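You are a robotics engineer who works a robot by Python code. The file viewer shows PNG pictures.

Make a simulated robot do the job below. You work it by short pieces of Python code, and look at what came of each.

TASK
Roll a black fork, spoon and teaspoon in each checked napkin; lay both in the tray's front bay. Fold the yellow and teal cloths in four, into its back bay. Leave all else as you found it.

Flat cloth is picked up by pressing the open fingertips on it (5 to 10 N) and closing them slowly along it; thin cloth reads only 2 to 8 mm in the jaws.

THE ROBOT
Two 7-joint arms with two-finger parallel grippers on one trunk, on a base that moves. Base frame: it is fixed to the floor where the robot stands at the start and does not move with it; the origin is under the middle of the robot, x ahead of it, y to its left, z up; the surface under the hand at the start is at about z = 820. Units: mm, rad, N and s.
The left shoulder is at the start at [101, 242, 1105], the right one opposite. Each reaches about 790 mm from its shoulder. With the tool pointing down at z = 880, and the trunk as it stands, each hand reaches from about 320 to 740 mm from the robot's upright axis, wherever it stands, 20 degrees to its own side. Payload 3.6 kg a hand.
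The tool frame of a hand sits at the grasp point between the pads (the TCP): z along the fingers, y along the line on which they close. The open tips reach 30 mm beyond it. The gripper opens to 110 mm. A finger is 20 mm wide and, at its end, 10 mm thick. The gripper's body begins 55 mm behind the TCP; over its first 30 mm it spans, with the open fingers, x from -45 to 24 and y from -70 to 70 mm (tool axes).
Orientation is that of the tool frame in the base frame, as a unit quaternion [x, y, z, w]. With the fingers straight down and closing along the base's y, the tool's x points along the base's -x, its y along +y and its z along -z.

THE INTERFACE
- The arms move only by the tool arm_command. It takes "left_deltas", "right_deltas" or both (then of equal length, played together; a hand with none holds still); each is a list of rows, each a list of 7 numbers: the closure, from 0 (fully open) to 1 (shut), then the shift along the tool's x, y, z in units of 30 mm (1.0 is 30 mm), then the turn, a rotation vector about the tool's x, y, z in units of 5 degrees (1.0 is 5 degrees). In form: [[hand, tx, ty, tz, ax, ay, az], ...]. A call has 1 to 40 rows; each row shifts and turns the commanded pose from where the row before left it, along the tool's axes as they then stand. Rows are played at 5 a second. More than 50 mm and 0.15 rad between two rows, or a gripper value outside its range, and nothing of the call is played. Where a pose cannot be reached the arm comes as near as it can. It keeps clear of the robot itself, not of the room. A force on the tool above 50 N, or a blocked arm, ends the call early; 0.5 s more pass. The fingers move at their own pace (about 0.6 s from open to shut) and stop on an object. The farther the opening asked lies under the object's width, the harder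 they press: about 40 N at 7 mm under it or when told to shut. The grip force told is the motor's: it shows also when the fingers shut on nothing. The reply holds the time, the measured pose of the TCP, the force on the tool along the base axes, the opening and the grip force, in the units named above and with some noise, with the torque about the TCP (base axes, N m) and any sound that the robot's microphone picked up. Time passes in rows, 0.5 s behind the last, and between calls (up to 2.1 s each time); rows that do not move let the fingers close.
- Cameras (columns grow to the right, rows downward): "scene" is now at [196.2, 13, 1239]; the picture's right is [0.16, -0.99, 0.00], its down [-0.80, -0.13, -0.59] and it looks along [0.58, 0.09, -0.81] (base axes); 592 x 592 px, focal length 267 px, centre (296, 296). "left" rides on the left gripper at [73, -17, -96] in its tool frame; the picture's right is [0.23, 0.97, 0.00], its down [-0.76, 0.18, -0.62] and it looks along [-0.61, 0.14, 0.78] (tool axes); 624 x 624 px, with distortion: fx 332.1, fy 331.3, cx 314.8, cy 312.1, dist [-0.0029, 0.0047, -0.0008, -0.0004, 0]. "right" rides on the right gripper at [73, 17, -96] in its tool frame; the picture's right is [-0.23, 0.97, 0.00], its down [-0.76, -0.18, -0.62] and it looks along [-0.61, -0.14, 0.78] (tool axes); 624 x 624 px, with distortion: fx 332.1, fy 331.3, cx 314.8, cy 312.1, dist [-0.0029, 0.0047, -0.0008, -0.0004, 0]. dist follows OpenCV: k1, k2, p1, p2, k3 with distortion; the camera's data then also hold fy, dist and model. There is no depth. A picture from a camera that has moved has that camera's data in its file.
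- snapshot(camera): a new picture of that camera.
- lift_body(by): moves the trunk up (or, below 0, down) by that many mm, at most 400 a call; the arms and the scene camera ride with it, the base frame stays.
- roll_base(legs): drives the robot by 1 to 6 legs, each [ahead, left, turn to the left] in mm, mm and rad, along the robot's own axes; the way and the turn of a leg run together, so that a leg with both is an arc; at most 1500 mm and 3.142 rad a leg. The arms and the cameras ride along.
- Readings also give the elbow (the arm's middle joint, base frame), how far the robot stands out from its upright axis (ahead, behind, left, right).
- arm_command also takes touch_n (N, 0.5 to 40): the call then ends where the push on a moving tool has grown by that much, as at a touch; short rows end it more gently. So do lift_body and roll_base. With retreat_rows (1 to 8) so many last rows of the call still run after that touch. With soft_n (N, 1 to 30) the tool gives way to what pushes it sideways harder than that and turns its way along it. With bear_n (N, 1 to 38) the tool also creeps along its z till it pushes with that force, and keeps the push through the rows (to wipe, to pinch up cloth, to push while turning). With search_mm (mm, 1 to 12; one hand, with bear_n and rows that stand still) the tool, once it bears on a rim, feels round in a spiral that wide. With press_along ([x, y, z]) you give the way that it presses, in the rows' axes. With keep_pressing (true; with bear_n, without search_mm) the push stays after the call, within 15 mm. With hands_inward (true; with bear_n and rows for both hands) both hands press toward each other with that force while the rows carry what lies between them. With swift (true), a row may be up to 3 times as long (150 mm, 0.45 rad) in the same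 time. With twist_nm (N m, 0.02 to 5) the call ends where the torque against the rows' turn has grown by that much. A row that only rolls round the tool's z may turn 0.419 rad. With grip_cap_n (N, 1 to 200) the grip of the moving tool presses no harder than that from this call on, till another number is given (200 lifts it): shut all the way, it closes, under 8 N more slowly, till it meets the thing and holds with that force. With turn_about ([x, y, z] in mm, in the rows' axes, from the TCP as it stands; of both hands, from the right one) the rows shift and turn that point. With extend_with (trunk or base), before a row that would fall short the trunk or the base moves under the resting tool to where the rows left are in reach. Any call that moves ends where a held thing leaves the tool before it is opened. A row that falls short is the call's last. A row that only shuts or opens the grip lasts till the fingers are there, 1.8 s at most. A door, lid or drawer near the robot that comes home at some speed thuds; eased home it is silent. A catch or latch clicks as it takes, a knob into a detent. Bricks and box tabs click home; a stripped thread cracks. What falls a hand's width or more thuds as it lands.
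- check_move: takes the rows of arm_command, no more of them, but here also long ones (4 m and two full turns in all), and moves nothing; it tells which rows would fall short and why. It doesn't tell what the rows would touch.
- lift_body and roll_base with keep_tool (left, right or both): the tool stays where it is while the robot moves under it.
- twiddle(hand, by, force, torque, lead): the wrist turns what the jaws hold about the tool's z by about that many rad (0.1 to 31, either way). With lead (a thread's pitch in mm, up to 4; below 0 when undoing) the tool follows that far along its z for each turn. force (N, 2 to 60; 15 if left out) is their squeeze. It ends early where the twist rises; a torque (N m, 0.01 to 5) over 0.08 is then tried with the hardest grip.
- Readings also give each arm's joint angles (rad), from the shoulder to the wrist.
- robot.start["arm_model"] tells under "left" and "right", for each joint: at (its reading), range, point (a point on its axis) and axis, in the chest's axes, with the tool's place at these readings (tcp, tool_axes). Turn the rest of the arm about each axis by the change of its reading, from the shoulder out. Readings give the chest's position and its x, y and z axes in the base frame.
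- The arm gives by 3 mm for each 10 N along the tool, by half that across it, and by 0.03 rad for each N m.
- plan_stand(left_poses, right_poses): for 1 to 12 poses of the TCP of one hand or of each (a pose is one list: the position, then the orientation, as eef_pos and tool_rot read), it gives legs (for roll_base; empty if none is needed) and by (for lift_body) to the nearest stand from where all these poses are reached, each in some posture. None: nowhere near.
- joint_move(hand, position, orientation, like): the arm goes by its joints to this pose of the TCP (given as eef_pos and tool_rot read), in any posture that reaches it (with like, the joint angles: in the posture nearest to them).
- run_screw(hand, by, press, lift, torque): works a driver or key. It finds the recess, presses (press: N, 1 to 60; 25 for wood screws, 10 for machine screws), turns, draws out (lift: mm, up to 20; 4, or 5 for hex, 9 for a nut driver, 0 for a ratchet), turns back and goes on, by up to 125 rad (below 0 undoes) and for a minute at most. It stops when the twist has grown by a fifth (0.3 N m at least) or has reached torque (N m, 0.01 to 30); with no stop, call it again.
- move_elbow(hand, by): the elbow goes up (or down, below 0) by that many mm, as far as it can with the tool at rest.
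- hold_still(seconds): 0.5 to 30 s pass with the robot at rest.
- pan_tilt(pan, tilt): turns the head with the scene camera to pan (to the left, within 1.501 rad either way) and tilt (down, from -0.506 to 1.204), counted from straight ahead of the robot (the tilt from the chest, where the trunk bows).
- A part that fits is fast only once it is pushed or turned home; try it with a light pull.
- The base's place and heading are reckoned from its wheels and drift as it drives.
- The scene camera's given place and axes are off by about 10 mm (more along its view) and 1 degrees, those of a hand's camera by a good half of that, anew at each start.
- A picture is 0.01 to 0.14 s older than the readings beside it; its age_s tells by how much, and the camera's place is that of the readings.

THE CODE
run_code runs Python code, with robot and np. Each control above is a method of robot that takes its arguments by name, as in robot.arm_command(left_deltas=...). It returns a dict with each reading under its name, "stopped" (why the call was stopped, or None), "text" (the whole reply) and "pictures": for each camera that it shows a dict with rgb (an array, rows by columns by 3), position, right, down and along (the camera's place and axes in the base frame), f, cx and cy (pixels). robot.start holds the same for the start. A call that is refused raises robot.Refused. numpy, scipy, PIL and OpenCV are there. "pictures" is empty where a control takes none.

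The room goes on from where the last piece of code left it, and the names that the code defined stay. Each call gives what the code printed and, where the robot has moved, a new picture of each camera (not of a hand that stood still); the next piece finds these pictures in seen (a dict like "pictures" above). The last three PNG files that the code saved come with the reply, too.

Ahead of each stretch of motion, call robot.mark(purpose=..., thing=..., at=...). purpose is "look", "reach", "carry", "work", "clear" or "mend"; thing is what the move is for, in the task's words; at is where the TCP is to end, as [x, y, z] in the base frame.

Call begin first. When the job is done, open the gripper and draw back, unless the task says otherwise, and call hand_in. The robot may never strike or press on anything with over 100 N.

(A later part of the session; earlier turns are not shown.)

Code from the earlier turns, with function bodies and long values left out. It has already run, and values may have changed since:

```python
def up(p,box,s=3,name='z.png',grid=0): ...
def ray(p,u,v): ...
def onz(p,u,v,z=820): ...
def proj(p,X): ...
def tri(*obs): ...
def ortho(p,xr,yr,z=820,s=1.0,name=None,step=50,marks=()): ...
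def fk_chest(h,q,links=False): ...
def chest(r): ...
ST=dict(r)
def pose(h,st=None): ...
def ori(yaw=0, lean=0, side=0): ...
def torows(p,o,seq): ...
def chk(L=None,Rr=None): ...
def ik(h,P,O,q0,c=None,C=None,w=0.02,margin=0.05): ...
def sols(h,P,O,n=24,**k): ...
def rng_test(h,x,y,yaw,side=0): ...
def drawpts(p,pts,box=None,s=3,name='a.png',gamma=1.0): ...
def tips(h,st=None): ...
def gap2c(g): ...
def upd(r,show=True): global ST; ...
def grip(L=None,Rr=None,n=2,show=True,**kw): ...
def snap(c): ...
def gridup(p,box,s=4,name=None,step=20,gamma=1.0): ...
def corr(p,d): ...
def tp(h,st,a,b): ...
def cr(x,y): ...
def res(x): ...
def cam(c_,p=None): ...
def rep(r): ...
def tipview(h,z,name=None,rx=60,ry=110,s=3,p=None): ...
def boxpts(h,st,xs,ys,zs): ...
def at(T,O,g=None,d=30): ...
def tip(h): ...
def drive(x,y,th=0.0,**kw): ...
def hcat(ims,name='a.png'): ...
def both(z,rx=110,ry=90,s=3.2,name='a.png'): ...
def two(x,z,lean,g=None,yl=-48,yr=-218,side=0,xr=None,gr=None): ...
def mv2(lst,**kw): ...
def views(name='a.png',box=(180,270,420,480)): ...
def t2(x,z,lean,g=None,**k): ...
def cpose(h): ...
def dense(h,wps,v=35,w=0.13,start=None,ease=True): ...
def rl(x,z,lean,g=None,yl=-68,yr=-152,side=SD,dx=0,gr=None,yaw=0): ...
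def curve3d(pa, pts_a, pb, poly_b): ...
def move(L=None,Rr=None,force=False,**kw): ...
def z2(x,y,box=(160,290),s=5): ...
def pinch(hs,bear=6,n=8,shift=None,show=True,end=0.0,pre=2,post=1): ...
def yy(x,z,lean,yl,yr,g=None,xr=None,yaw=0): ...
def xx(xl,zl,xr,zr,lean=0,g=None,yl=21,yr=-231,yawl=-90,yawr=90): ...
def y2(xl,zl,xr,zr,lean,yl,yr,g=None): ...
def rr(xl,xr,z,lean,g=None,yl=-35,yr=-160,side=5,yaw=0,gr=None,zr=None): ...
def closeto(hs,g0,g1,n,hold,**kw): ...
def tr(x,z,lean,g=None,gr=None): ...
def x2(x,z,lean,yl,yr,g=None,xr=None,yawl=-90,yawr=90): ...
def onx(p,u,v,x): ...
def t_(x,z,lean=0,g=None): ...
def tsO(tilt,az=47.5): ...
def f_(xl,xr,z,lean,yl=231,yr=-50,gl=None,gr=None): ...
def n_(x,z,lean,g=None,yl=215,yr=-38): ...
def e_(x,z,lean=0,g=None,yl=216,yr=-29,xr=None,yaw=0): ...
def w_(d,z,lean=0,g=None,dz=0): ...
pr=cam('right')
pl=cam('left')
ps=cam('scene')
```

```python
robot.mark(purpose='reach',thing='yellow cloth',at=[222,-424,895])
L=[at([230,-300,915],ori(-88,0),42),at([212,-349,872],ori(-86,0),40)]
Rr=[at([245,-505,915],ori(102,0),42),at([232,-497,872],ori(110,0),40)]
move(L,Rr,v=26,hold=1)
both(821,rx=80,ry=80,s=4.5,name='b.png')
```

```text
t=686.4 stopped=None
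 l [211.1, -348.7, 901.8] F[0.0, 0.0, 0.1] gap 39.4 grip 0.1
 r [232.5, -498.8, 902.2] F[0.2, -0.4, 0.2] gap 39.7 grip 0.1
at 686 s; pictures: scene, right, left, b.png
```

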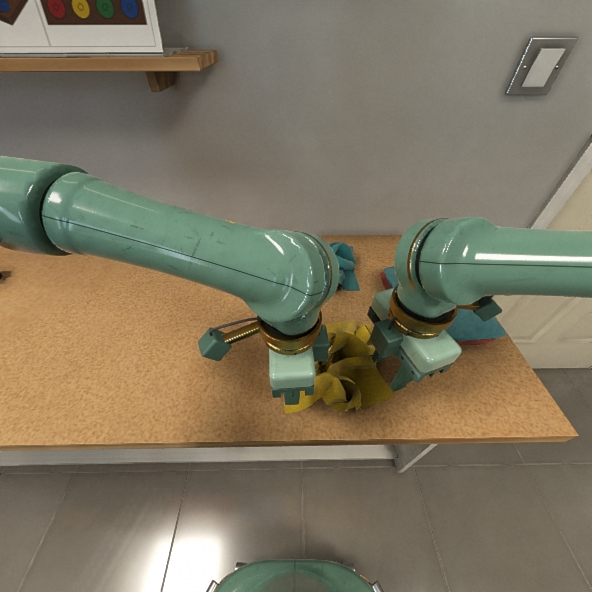

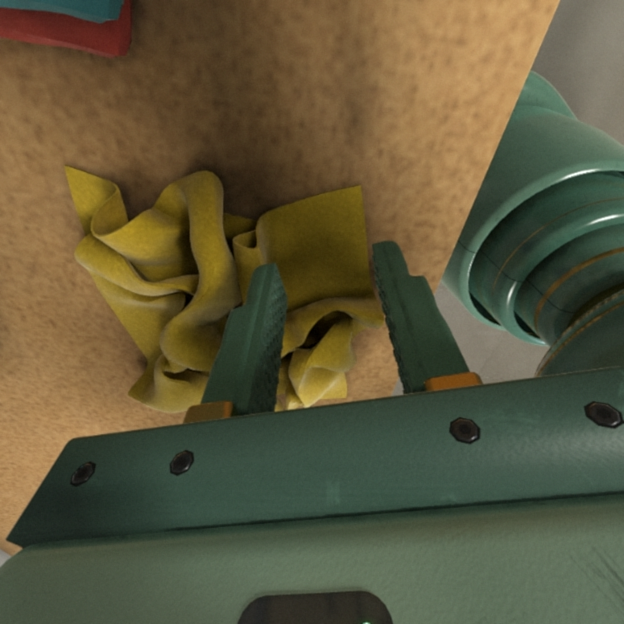

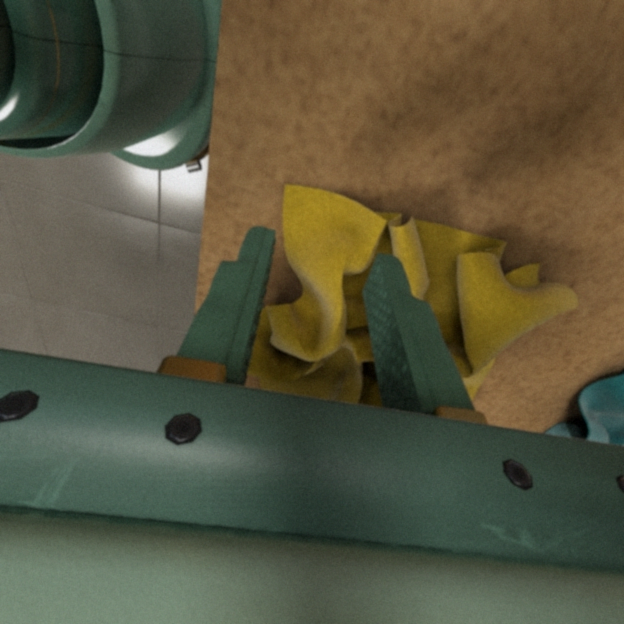

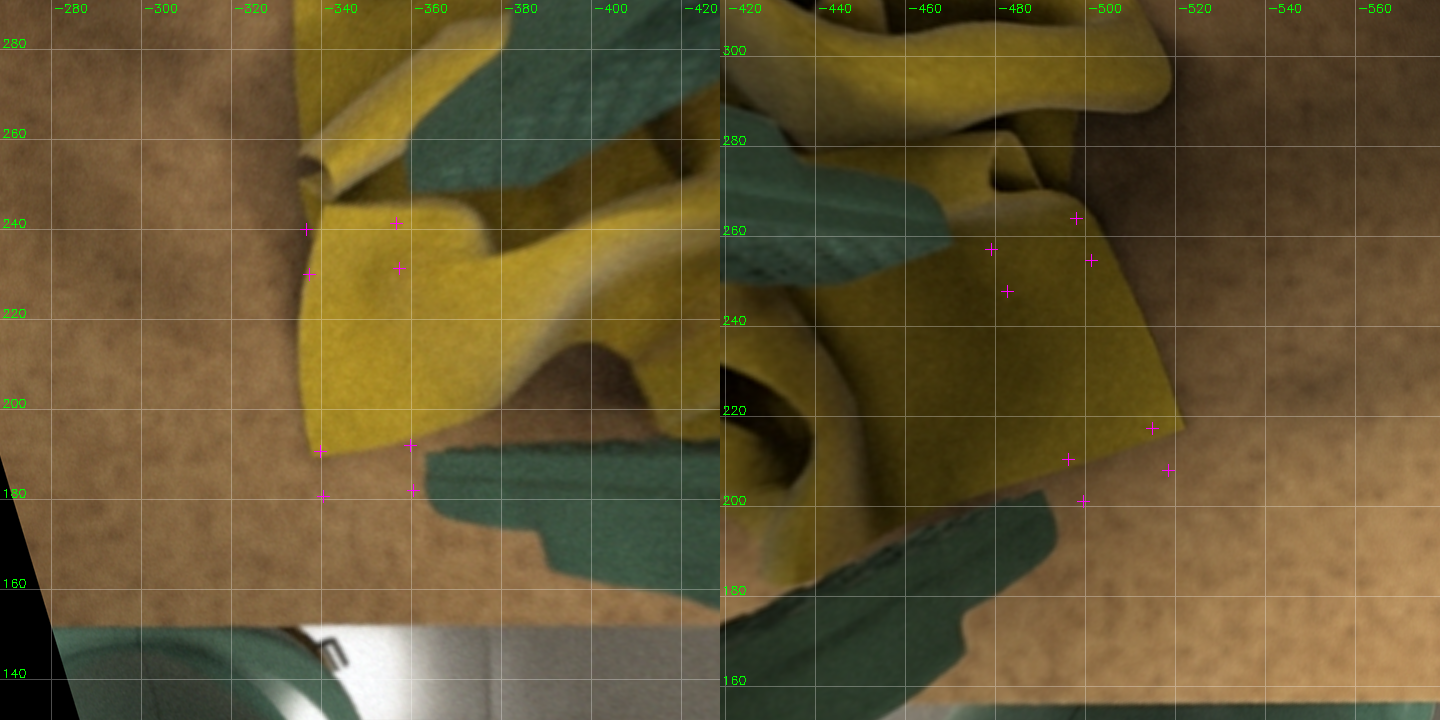

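```python
L=[at([214,-347,845],ori(-83,0),36),at([215,-346.5,824],ori(-83,0),36)]
Rr=[at([235,-502,845],ori(109,0),36),at([236,-502.5,824],ori(109,0),36)]
move(L,Rr,v=14,hold=1,show=False,grip_cap_n=25)
robot.mark(purpose='work',thing='yellow cloth',at=[229,-424,850])
pinch(['left','right'],7,8,{'left':[5,0.6,0],'right':[4.7,1.6,0]},pre=3,post=3)
both(821,rx=80,ry=80,s=4.5,name='b.png')
```

```text
t=692.2 stopped=None
 l [218.9, -346.3, 850.9] F[-0.8, 1.4, 7.9] gap 2.6 grip 23.9
 r [239.5, -501.3, 849.4] F[-2.5, -1.2, 6.8] gap 2.6 grip 23.4
at 692 s; pictures: scene, right, left, b.png
```

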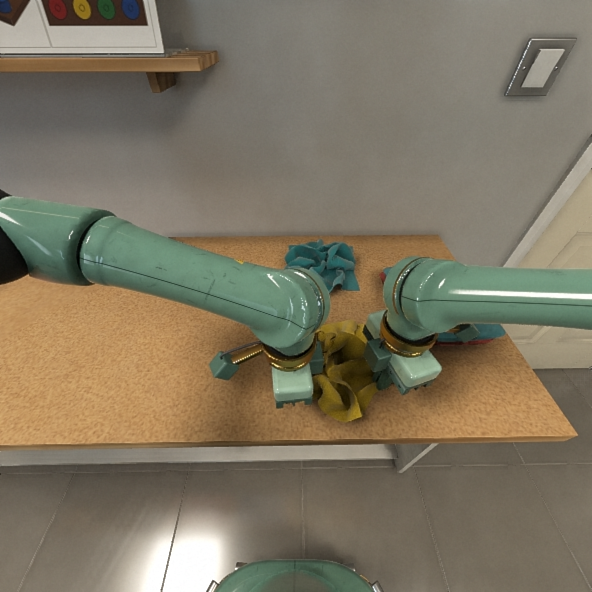

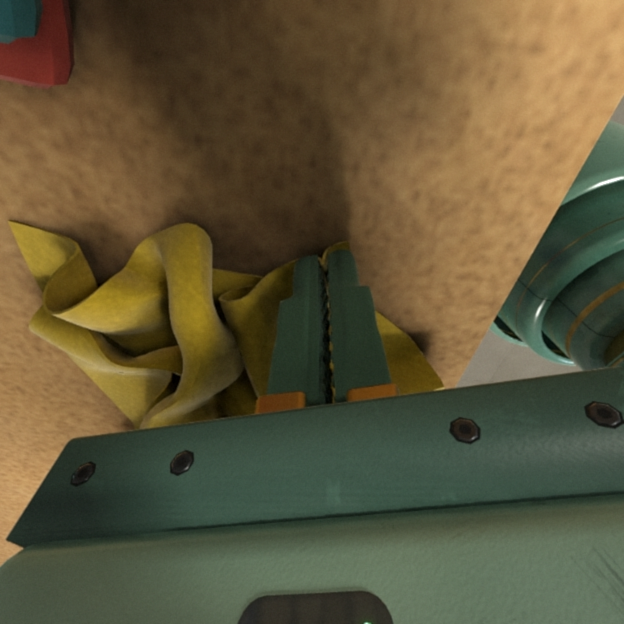

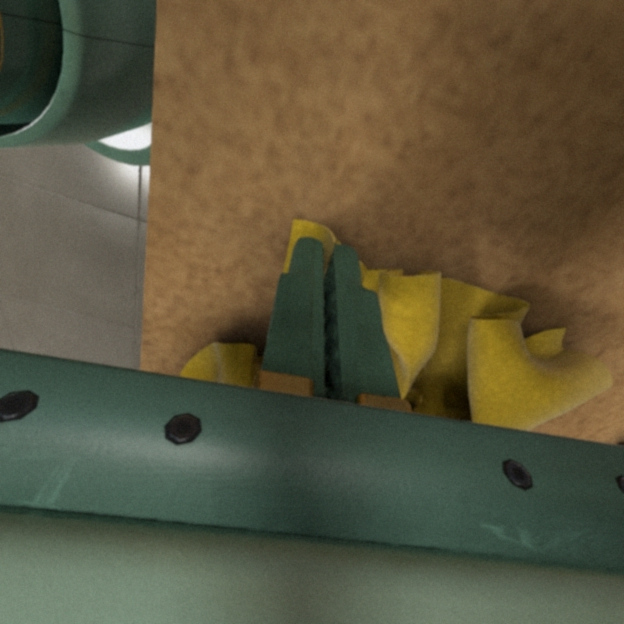

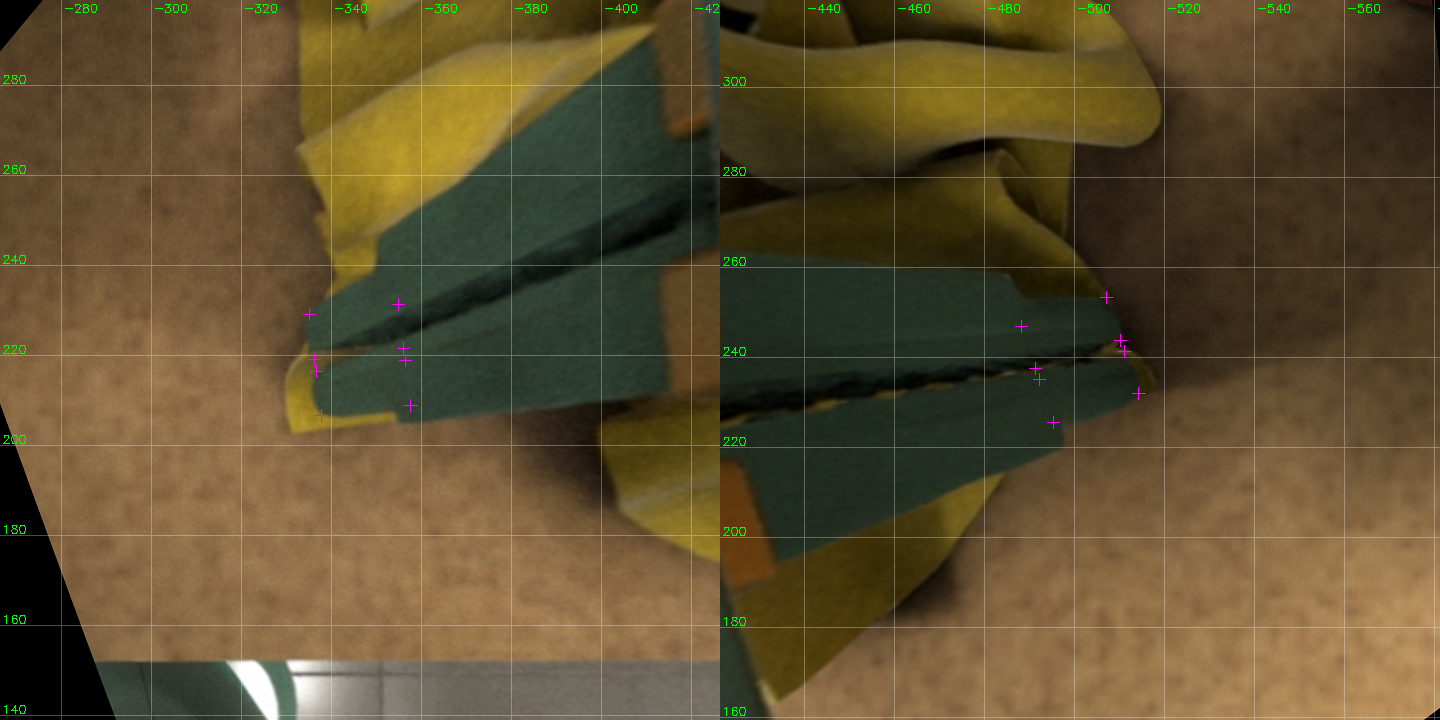

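```python
robot.mark(purpose='work',thing='yellow cloth',at=[290,-350,1160])
L=[at([224,-335,860],ori(-86,0)),at([255,-280,980],ori(-90,5)),at([290,-232,1130],ori(-90,20))]
Rr=[at([240,-500,860],ori(103,0)),at([257,-490,980],ori(92,5)),at([290,-468,1130],ori(90,20))]
t=move(L,Rr,dry=True)
r=move(L,Rr,v=30,hold=2)
ps=cam('scene');up(ps,(100,100,500,480),3,'c.png')
```

```text
12 rows: every row is in reach
t=696.1 stopped=None
 l [280.8, -231.6, 1157.8] F[-0.5, 0.1, 0.0] gap 2.6 grip 24.2
 r [279.1, -466.8, 1157.5] F[1.1, -0.7, -0.3] gap 2.6 grip 23.2
at 696 s; pictures: scene, right, left, c.png
```

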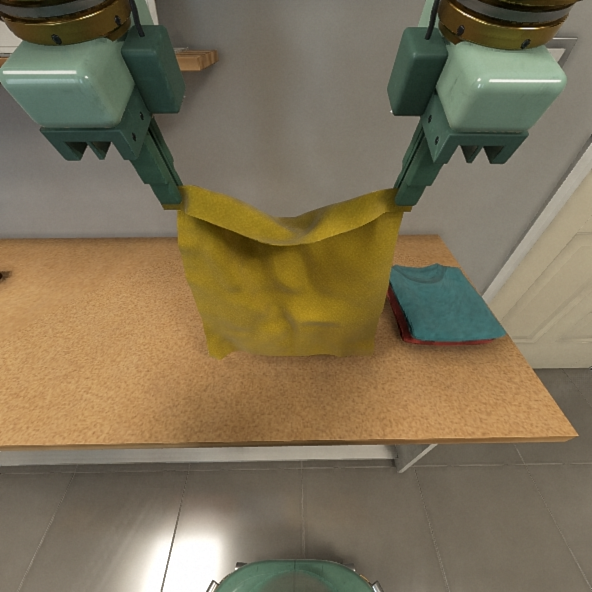

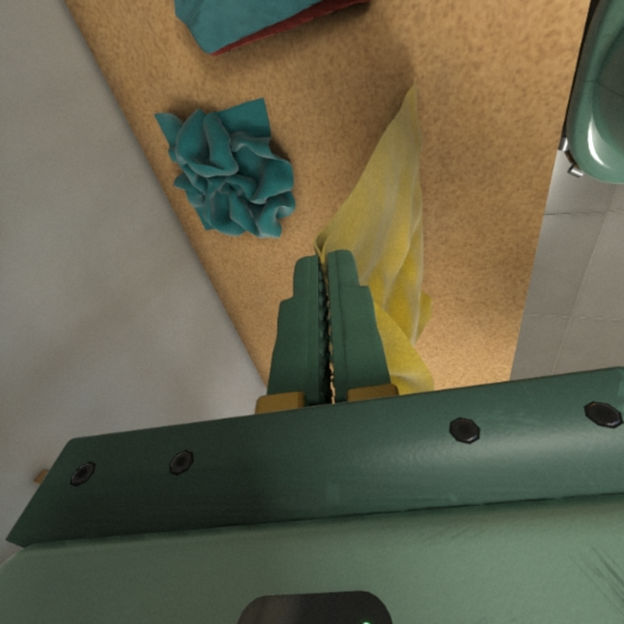

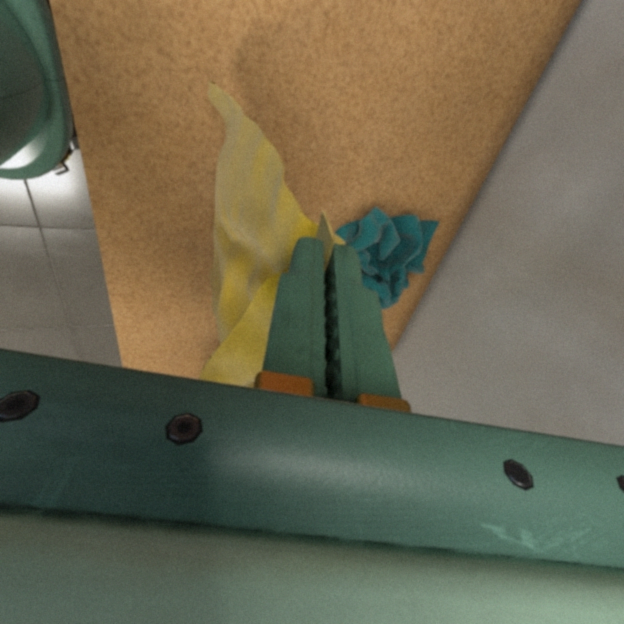

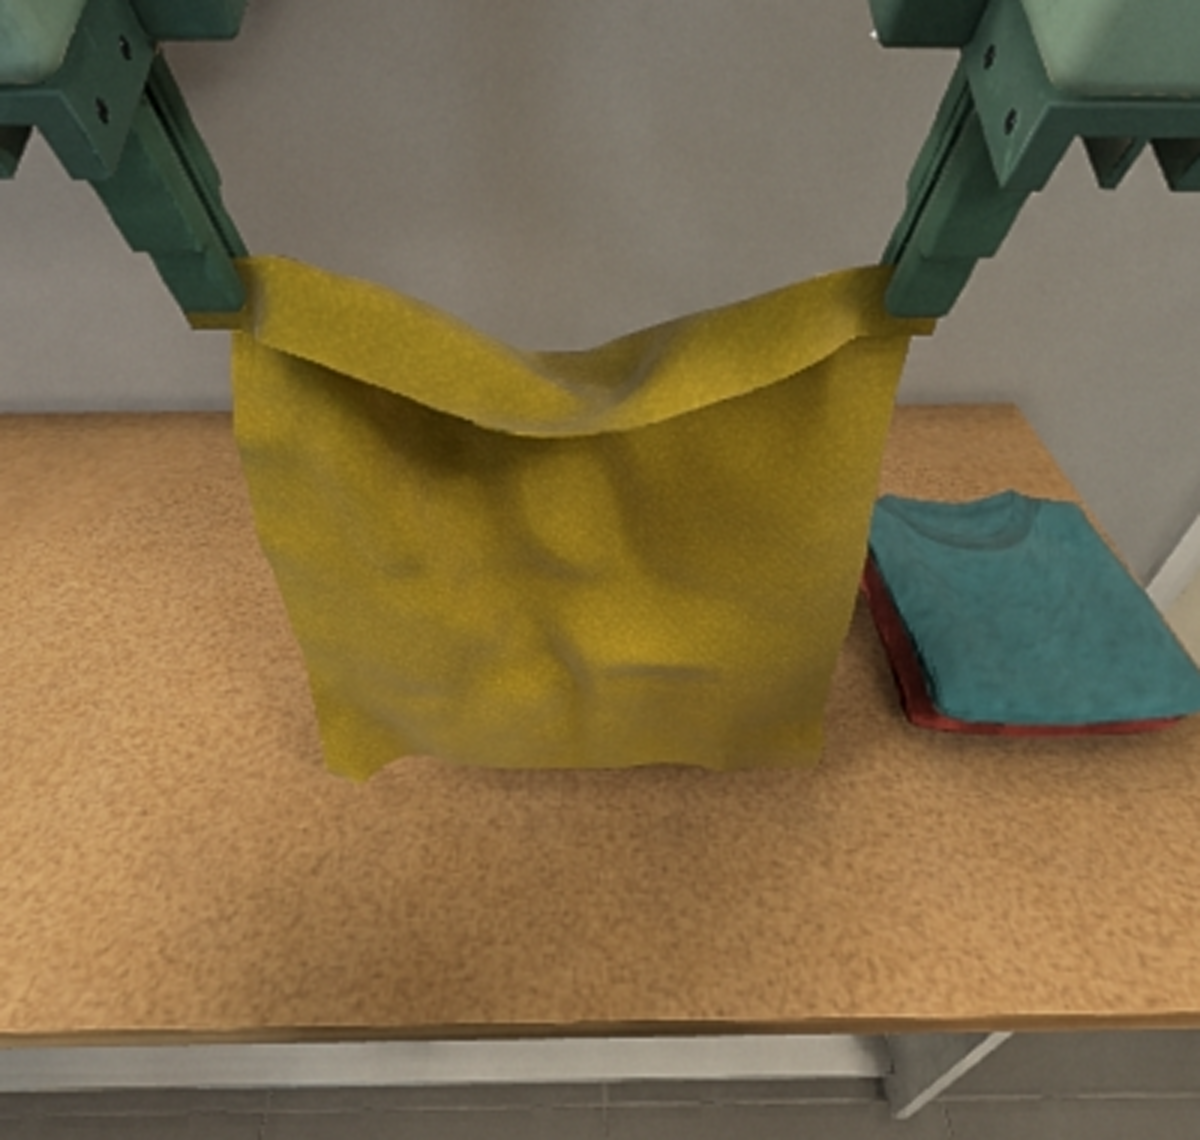

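```python
pl=cam('left');pr=cam('right')
hcat([gridup(pl,(190,60,290,160),6,None,step=10,gamma=0.8),gridup(pr,(370,60,470,160),6,None,step=10,gamma=0.8)],'a.png')
gridup(ps,(195,330,390,370),8,'b.png',step=10)
print(tri((pl,209,84),(ps,209,354)),tri((pl,212,82),(ps,220,361)),tri((pr,416,82),(ps,374,355)))
for uv in [(209,354),(374,355),(290,356),(185,185),(290,217),(393,188)]: print(uv,onx(ps,*uv,280))
```

```text
(array([ 272. , -212.1,  866.5]), [0.9, 0.9]) (array([ 281. , -217.6,  825. ]), [2.2, 2.2]) (array([ 289.8, -495.1,  833.1]), [1.7, 1.7])
(209, 354) [ 280.  -206.4  852.7]
(374, 355) [ 280.  -491.7  846.8]
(290, 356) [ 280.  -345.6  844.9]
(185, 185) [ 280.  -252.7 1144.8]
(290, 217) [ 280.  -350.5 1111.3]
(393, 188) [ 280.  -448.8 1141.1]
at 698 s; pictures: a.png, b.png
```

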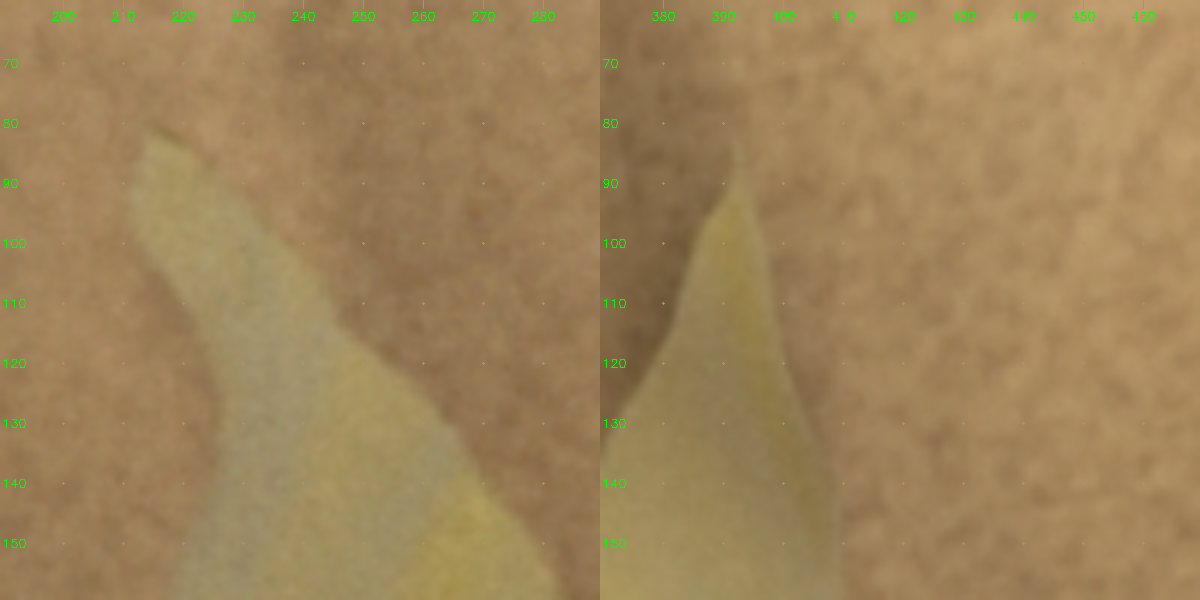

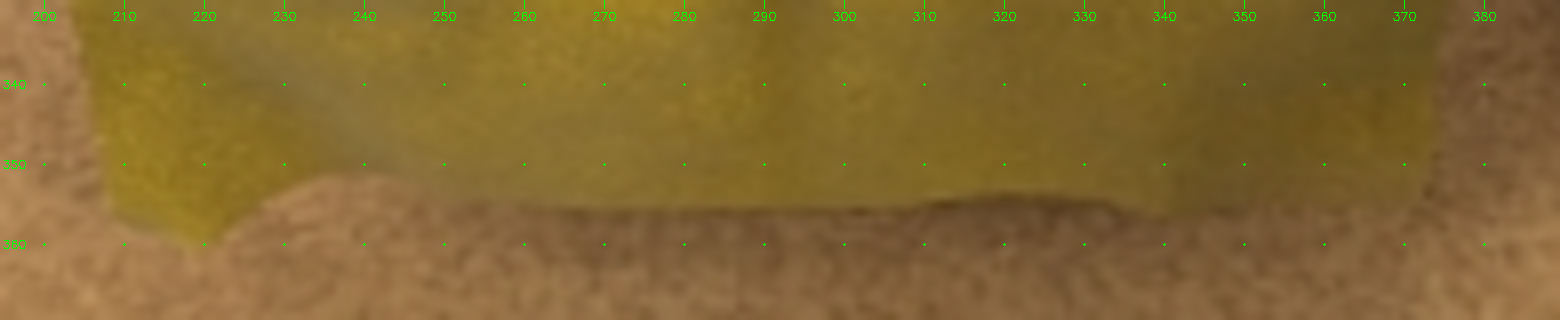

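```python
r=mv2([x2(290,1150,20,-205,-495)],v=5,touch_n=2.0)
print(tip('left'),tip('right'))
ps=cam('scene');up(ps,(100,100,500,400),3,'c.png')
```

```text
t=700.9 stopped=stopped in row 6 (left hand): the force on the tool changed by as much as was asked; the commanded pose now lies on the row's line, as far along as the tool got
 l [279.5, -217.4, 1169.1] F[-0.5, -2.7, 0.1] gap 2.6 grip 24.5
 r [278.9, -482.4, 1169.5] F[1.1, 2.3, 0.1] gap 2.6 grip 24.0
[ 289.65747937 -217.44909227 1140.87194299] [ 289.22136049 -482.3285532  1141.33149963]
at 701 s; pictures: scene, right, left, c.png
```

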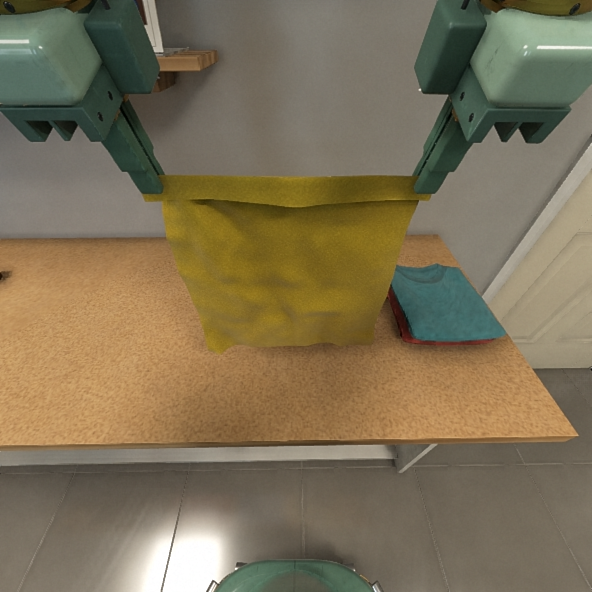

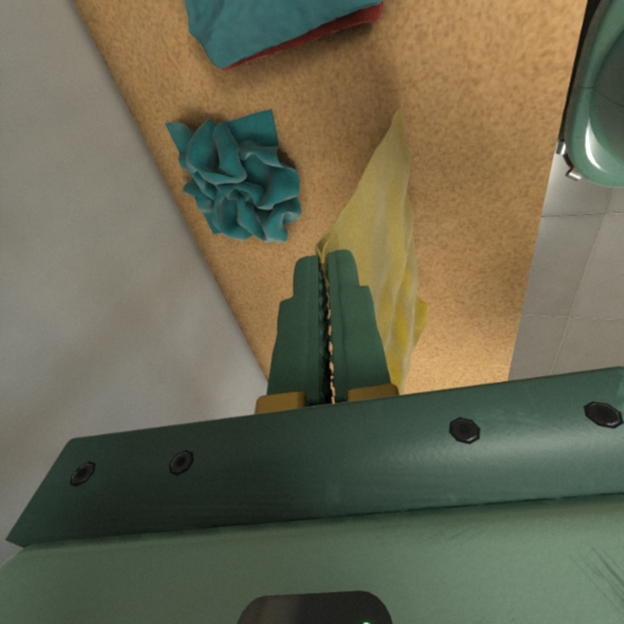

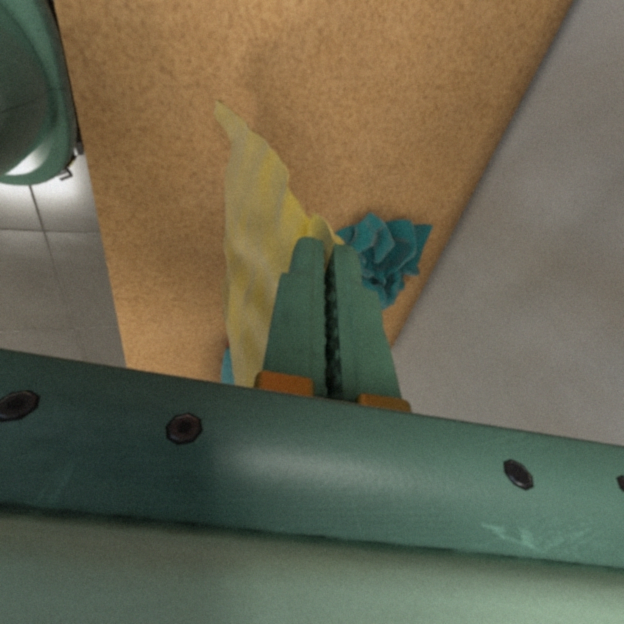

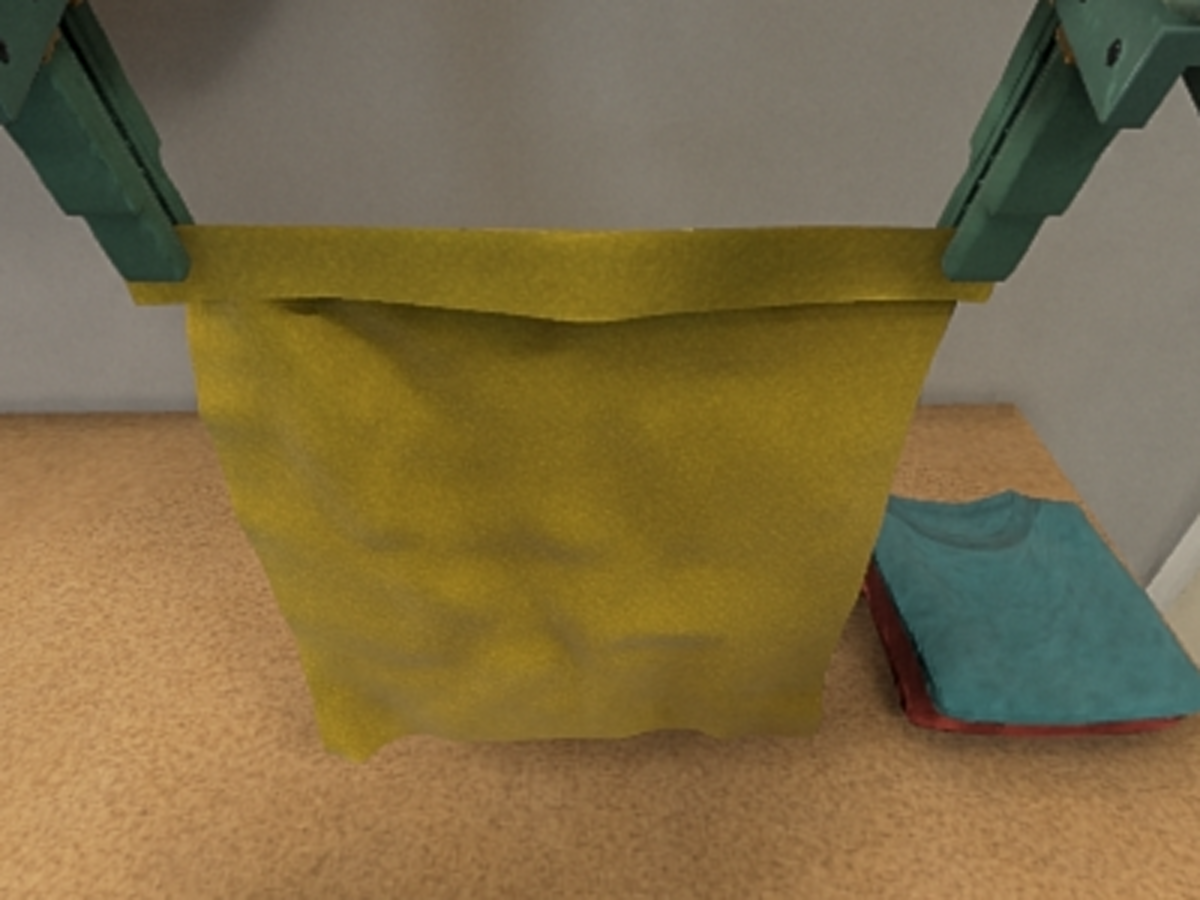

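```python
robot.mark(purpose='carry',thing='yellow cloth',at=[300,90,1170])
r=drive(-165,105,0.0)
print(tip('left'),tip('right'))
yc=(tip('left')[1]+tip('right')[1])/2
def c_(x,z,lean,g=None,hw=131.5): return x2(x,z,lean,yc+hw,yc-hw,g)
lst=[c_(245,1140,8),c_(228,1112,3),c_(262,1060,3),c_(330,990,6),c_(405,925,10),c_(470,884,14),c_(498,872,16)]
t=mv2(lst,dry=True,v=24)
ps=cam('scene');up(ps,(100,100,500,400),3,'c.png')
```

```text
t=704.0 stopped=None
 l [279.7, 231.7, 1169.0] F[-0.2, -1.7, -0.1] gap 2.6 grip 25.0
 r [284.2, -32.8, 1168.9] F[1.0, 1.5, -0.1] gap 2.6 grip 23.8
[-176.4, 92.8, 0.009]
[ 289.89517458  231.87872588 1140.7860589 ] [ 294.51154646  -32.54888048 1140.7289342 ]
19 rows: every row is in reach
at 704 s; pictures: scene, right, left, c.png
```

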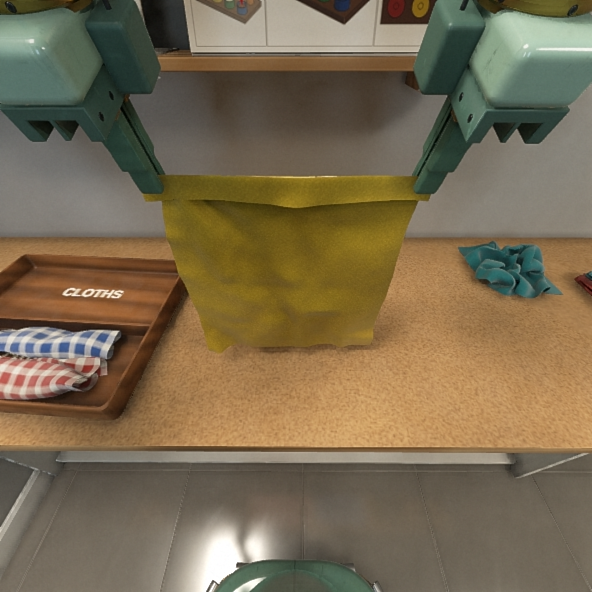

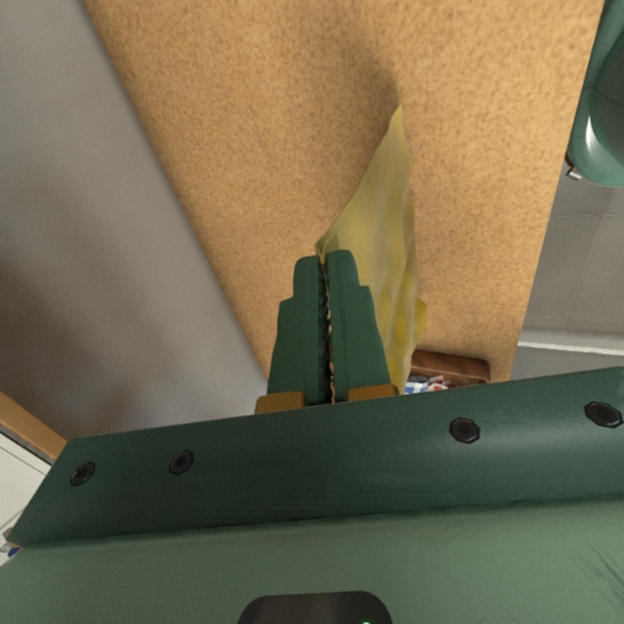

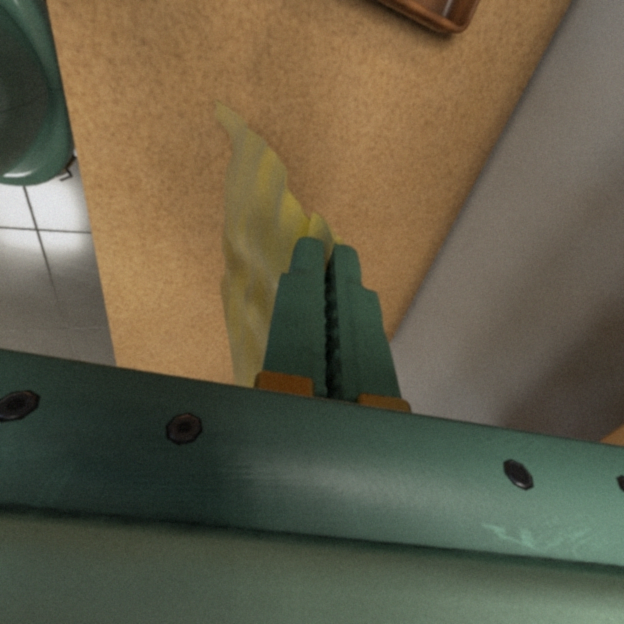

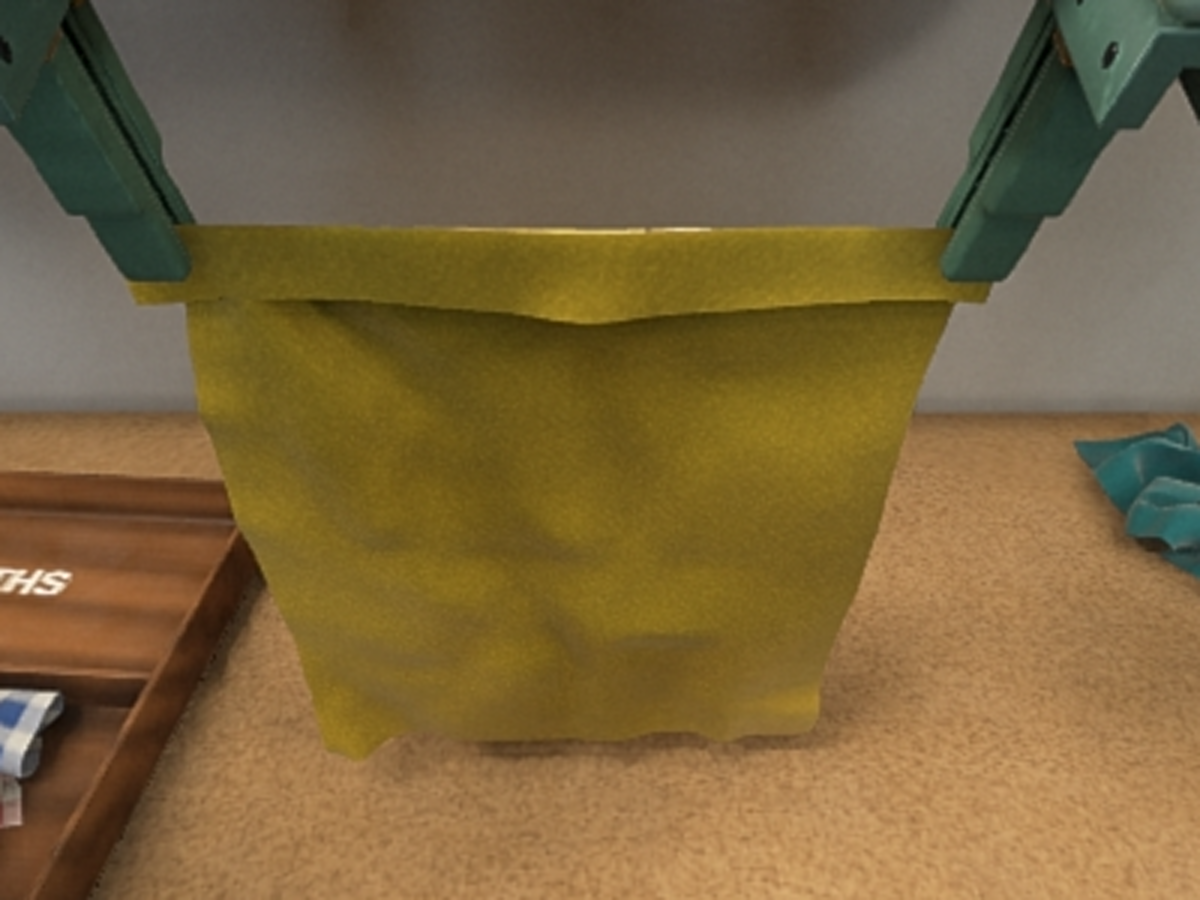

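```python
pl=cam('left');pr=cam('right')
hcat([gridup(pl,(190,80,290,180),6,None,step=10,gamma=1.2),gridup(pr,(350,80,450,180),6,None,step=10,gamma=1.2)],'a.png')
print(tri((pl,217,100),(ps,219,353)),tri((pl,217,100),(ps,209,350)),tri((pr,399,105),(ps,372,343)))
```

```text
(array([286. , 232.5, 841.1]), [3.5, 3.5]) (array([279.8, 239.5, 865.6]), [0.8, 0.8]) (array([312.7, -42.8, 844.5]), [1.8, 1.8])
at 705 s; pictures: a.png
```

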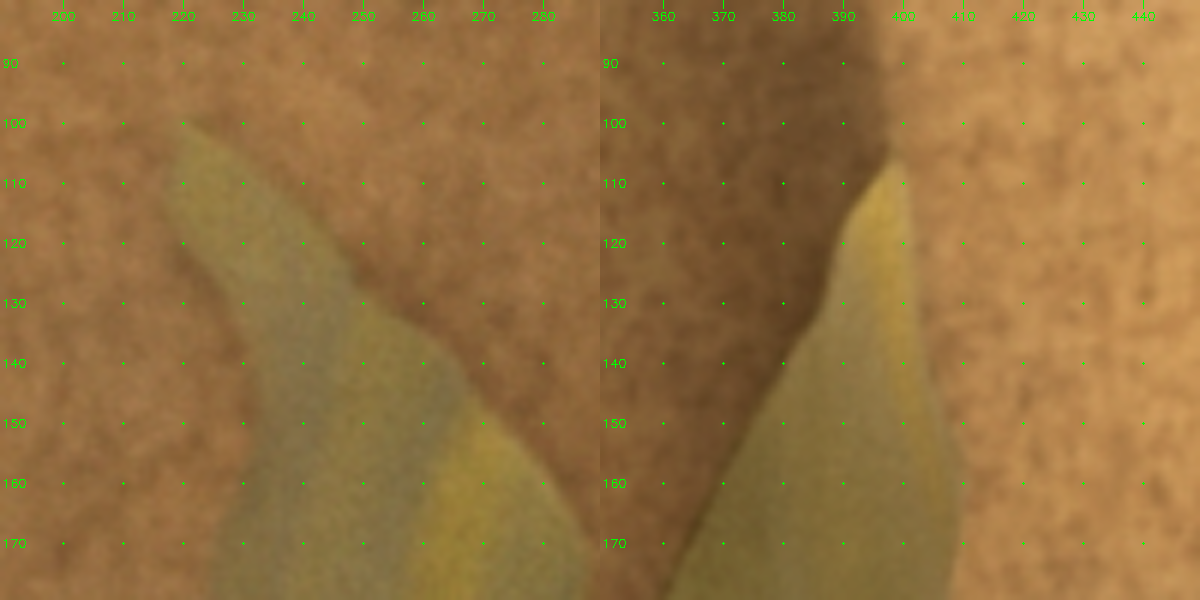

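```python
robot.mark(purpose='work',thing='yellow cloth',at=[490,100,902])
lst=[c_(245,1140,8),c_(212,1128,1),c_(232,1104,1),c_(272,1060,3),c_(336,990,6),c_(408,924,10),c_(470,886,14),c_(498,876,16)]
r=mv2(lst,v=22,hold=2)
ps=cam('scene');up(ps,(170,230,440,430),4.5,'c.png')
ortho(ps,(160,520),(-100,300),821,3,'a.png',step=20)
```

```text
Traceback (most recent call last):
  File "code192", line 3, in <module>
    r=mv2(lst,v=22,hold=2)
  File "code29", line 4, in mv2
    def mv2(lst,**kw): return move(L=[a for a,b in lst],Rr=[b for a,b in lst],**kw)
                              ~~~~^^^^^^^^^^^^^^^^^^^^^^^^^^^^^^^^^^^^^^^^^^^^^^^^^
  File "code55", line 8, in move
    if 'every row is in reach' not in t['text']: raise RuntimeError('NOT RUN: '+t['text'])
                                                 ^^^^^^^^^^^^^^^^^^^^^^^^^^^^^^^^^^^^^^^^^
RuntimeError: NOT RUN: left hand would fall short: row 3, 4 (row 3: joint 5 at its end (1 is at the shoulder); short by 6.0 mm and 0.035 rad; another posture of the arm reaches the last pose; with extend_with the robot looks for a place from which the rows are in reach)
right hand would fall short: row 3, 4 (row 3: joint 5 at its end (1 is at the shoulder); short by 6.0 mm and 0.035 rad; another posture of the arm reaches the last pose; with extend_with the robot looks for a place from which the rows are in reach)
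at 705 s; pictures: scene
```

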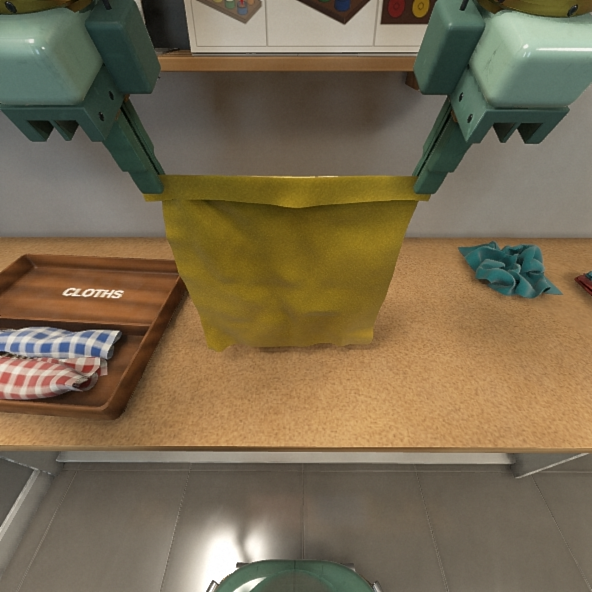

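```python
for ln,x0 in [(8,214),(12,216),(5,222),(8,226)]:
    lst=[c_(248,1140,14),c_(x0,1128,ln),c_(x0+18,1104,ln),c_(272,1060,6),c_(336,990,7),c_(408,924,10),c_(470,886,14),c_(498,876,16)]
    t=mv2(lst,v=22,dry=True)
    if 'every row' in t['text']: break
r=mv2(lst,v=22,hold=2)
ps=cam('scene');up(ps,(170,230,440,430),4.5,'c.png')
ortho(ps,(160,520),(-100,300),821,3,'a.png',step=20)
```

```text
21 rows: every row is in reach
t=709.4 stopped=None
 l [489.1, 230.6, 904.2] F[-0.5, -0.3, -0.3] gap 2.6 grip 24.9
 r [489.9, -31.8, 905.2] F[0.7, -0.2, 0.1] gap 2.6 grip 23.8
at 709 s; pictures: scene, right, left, c.png, a.png
```

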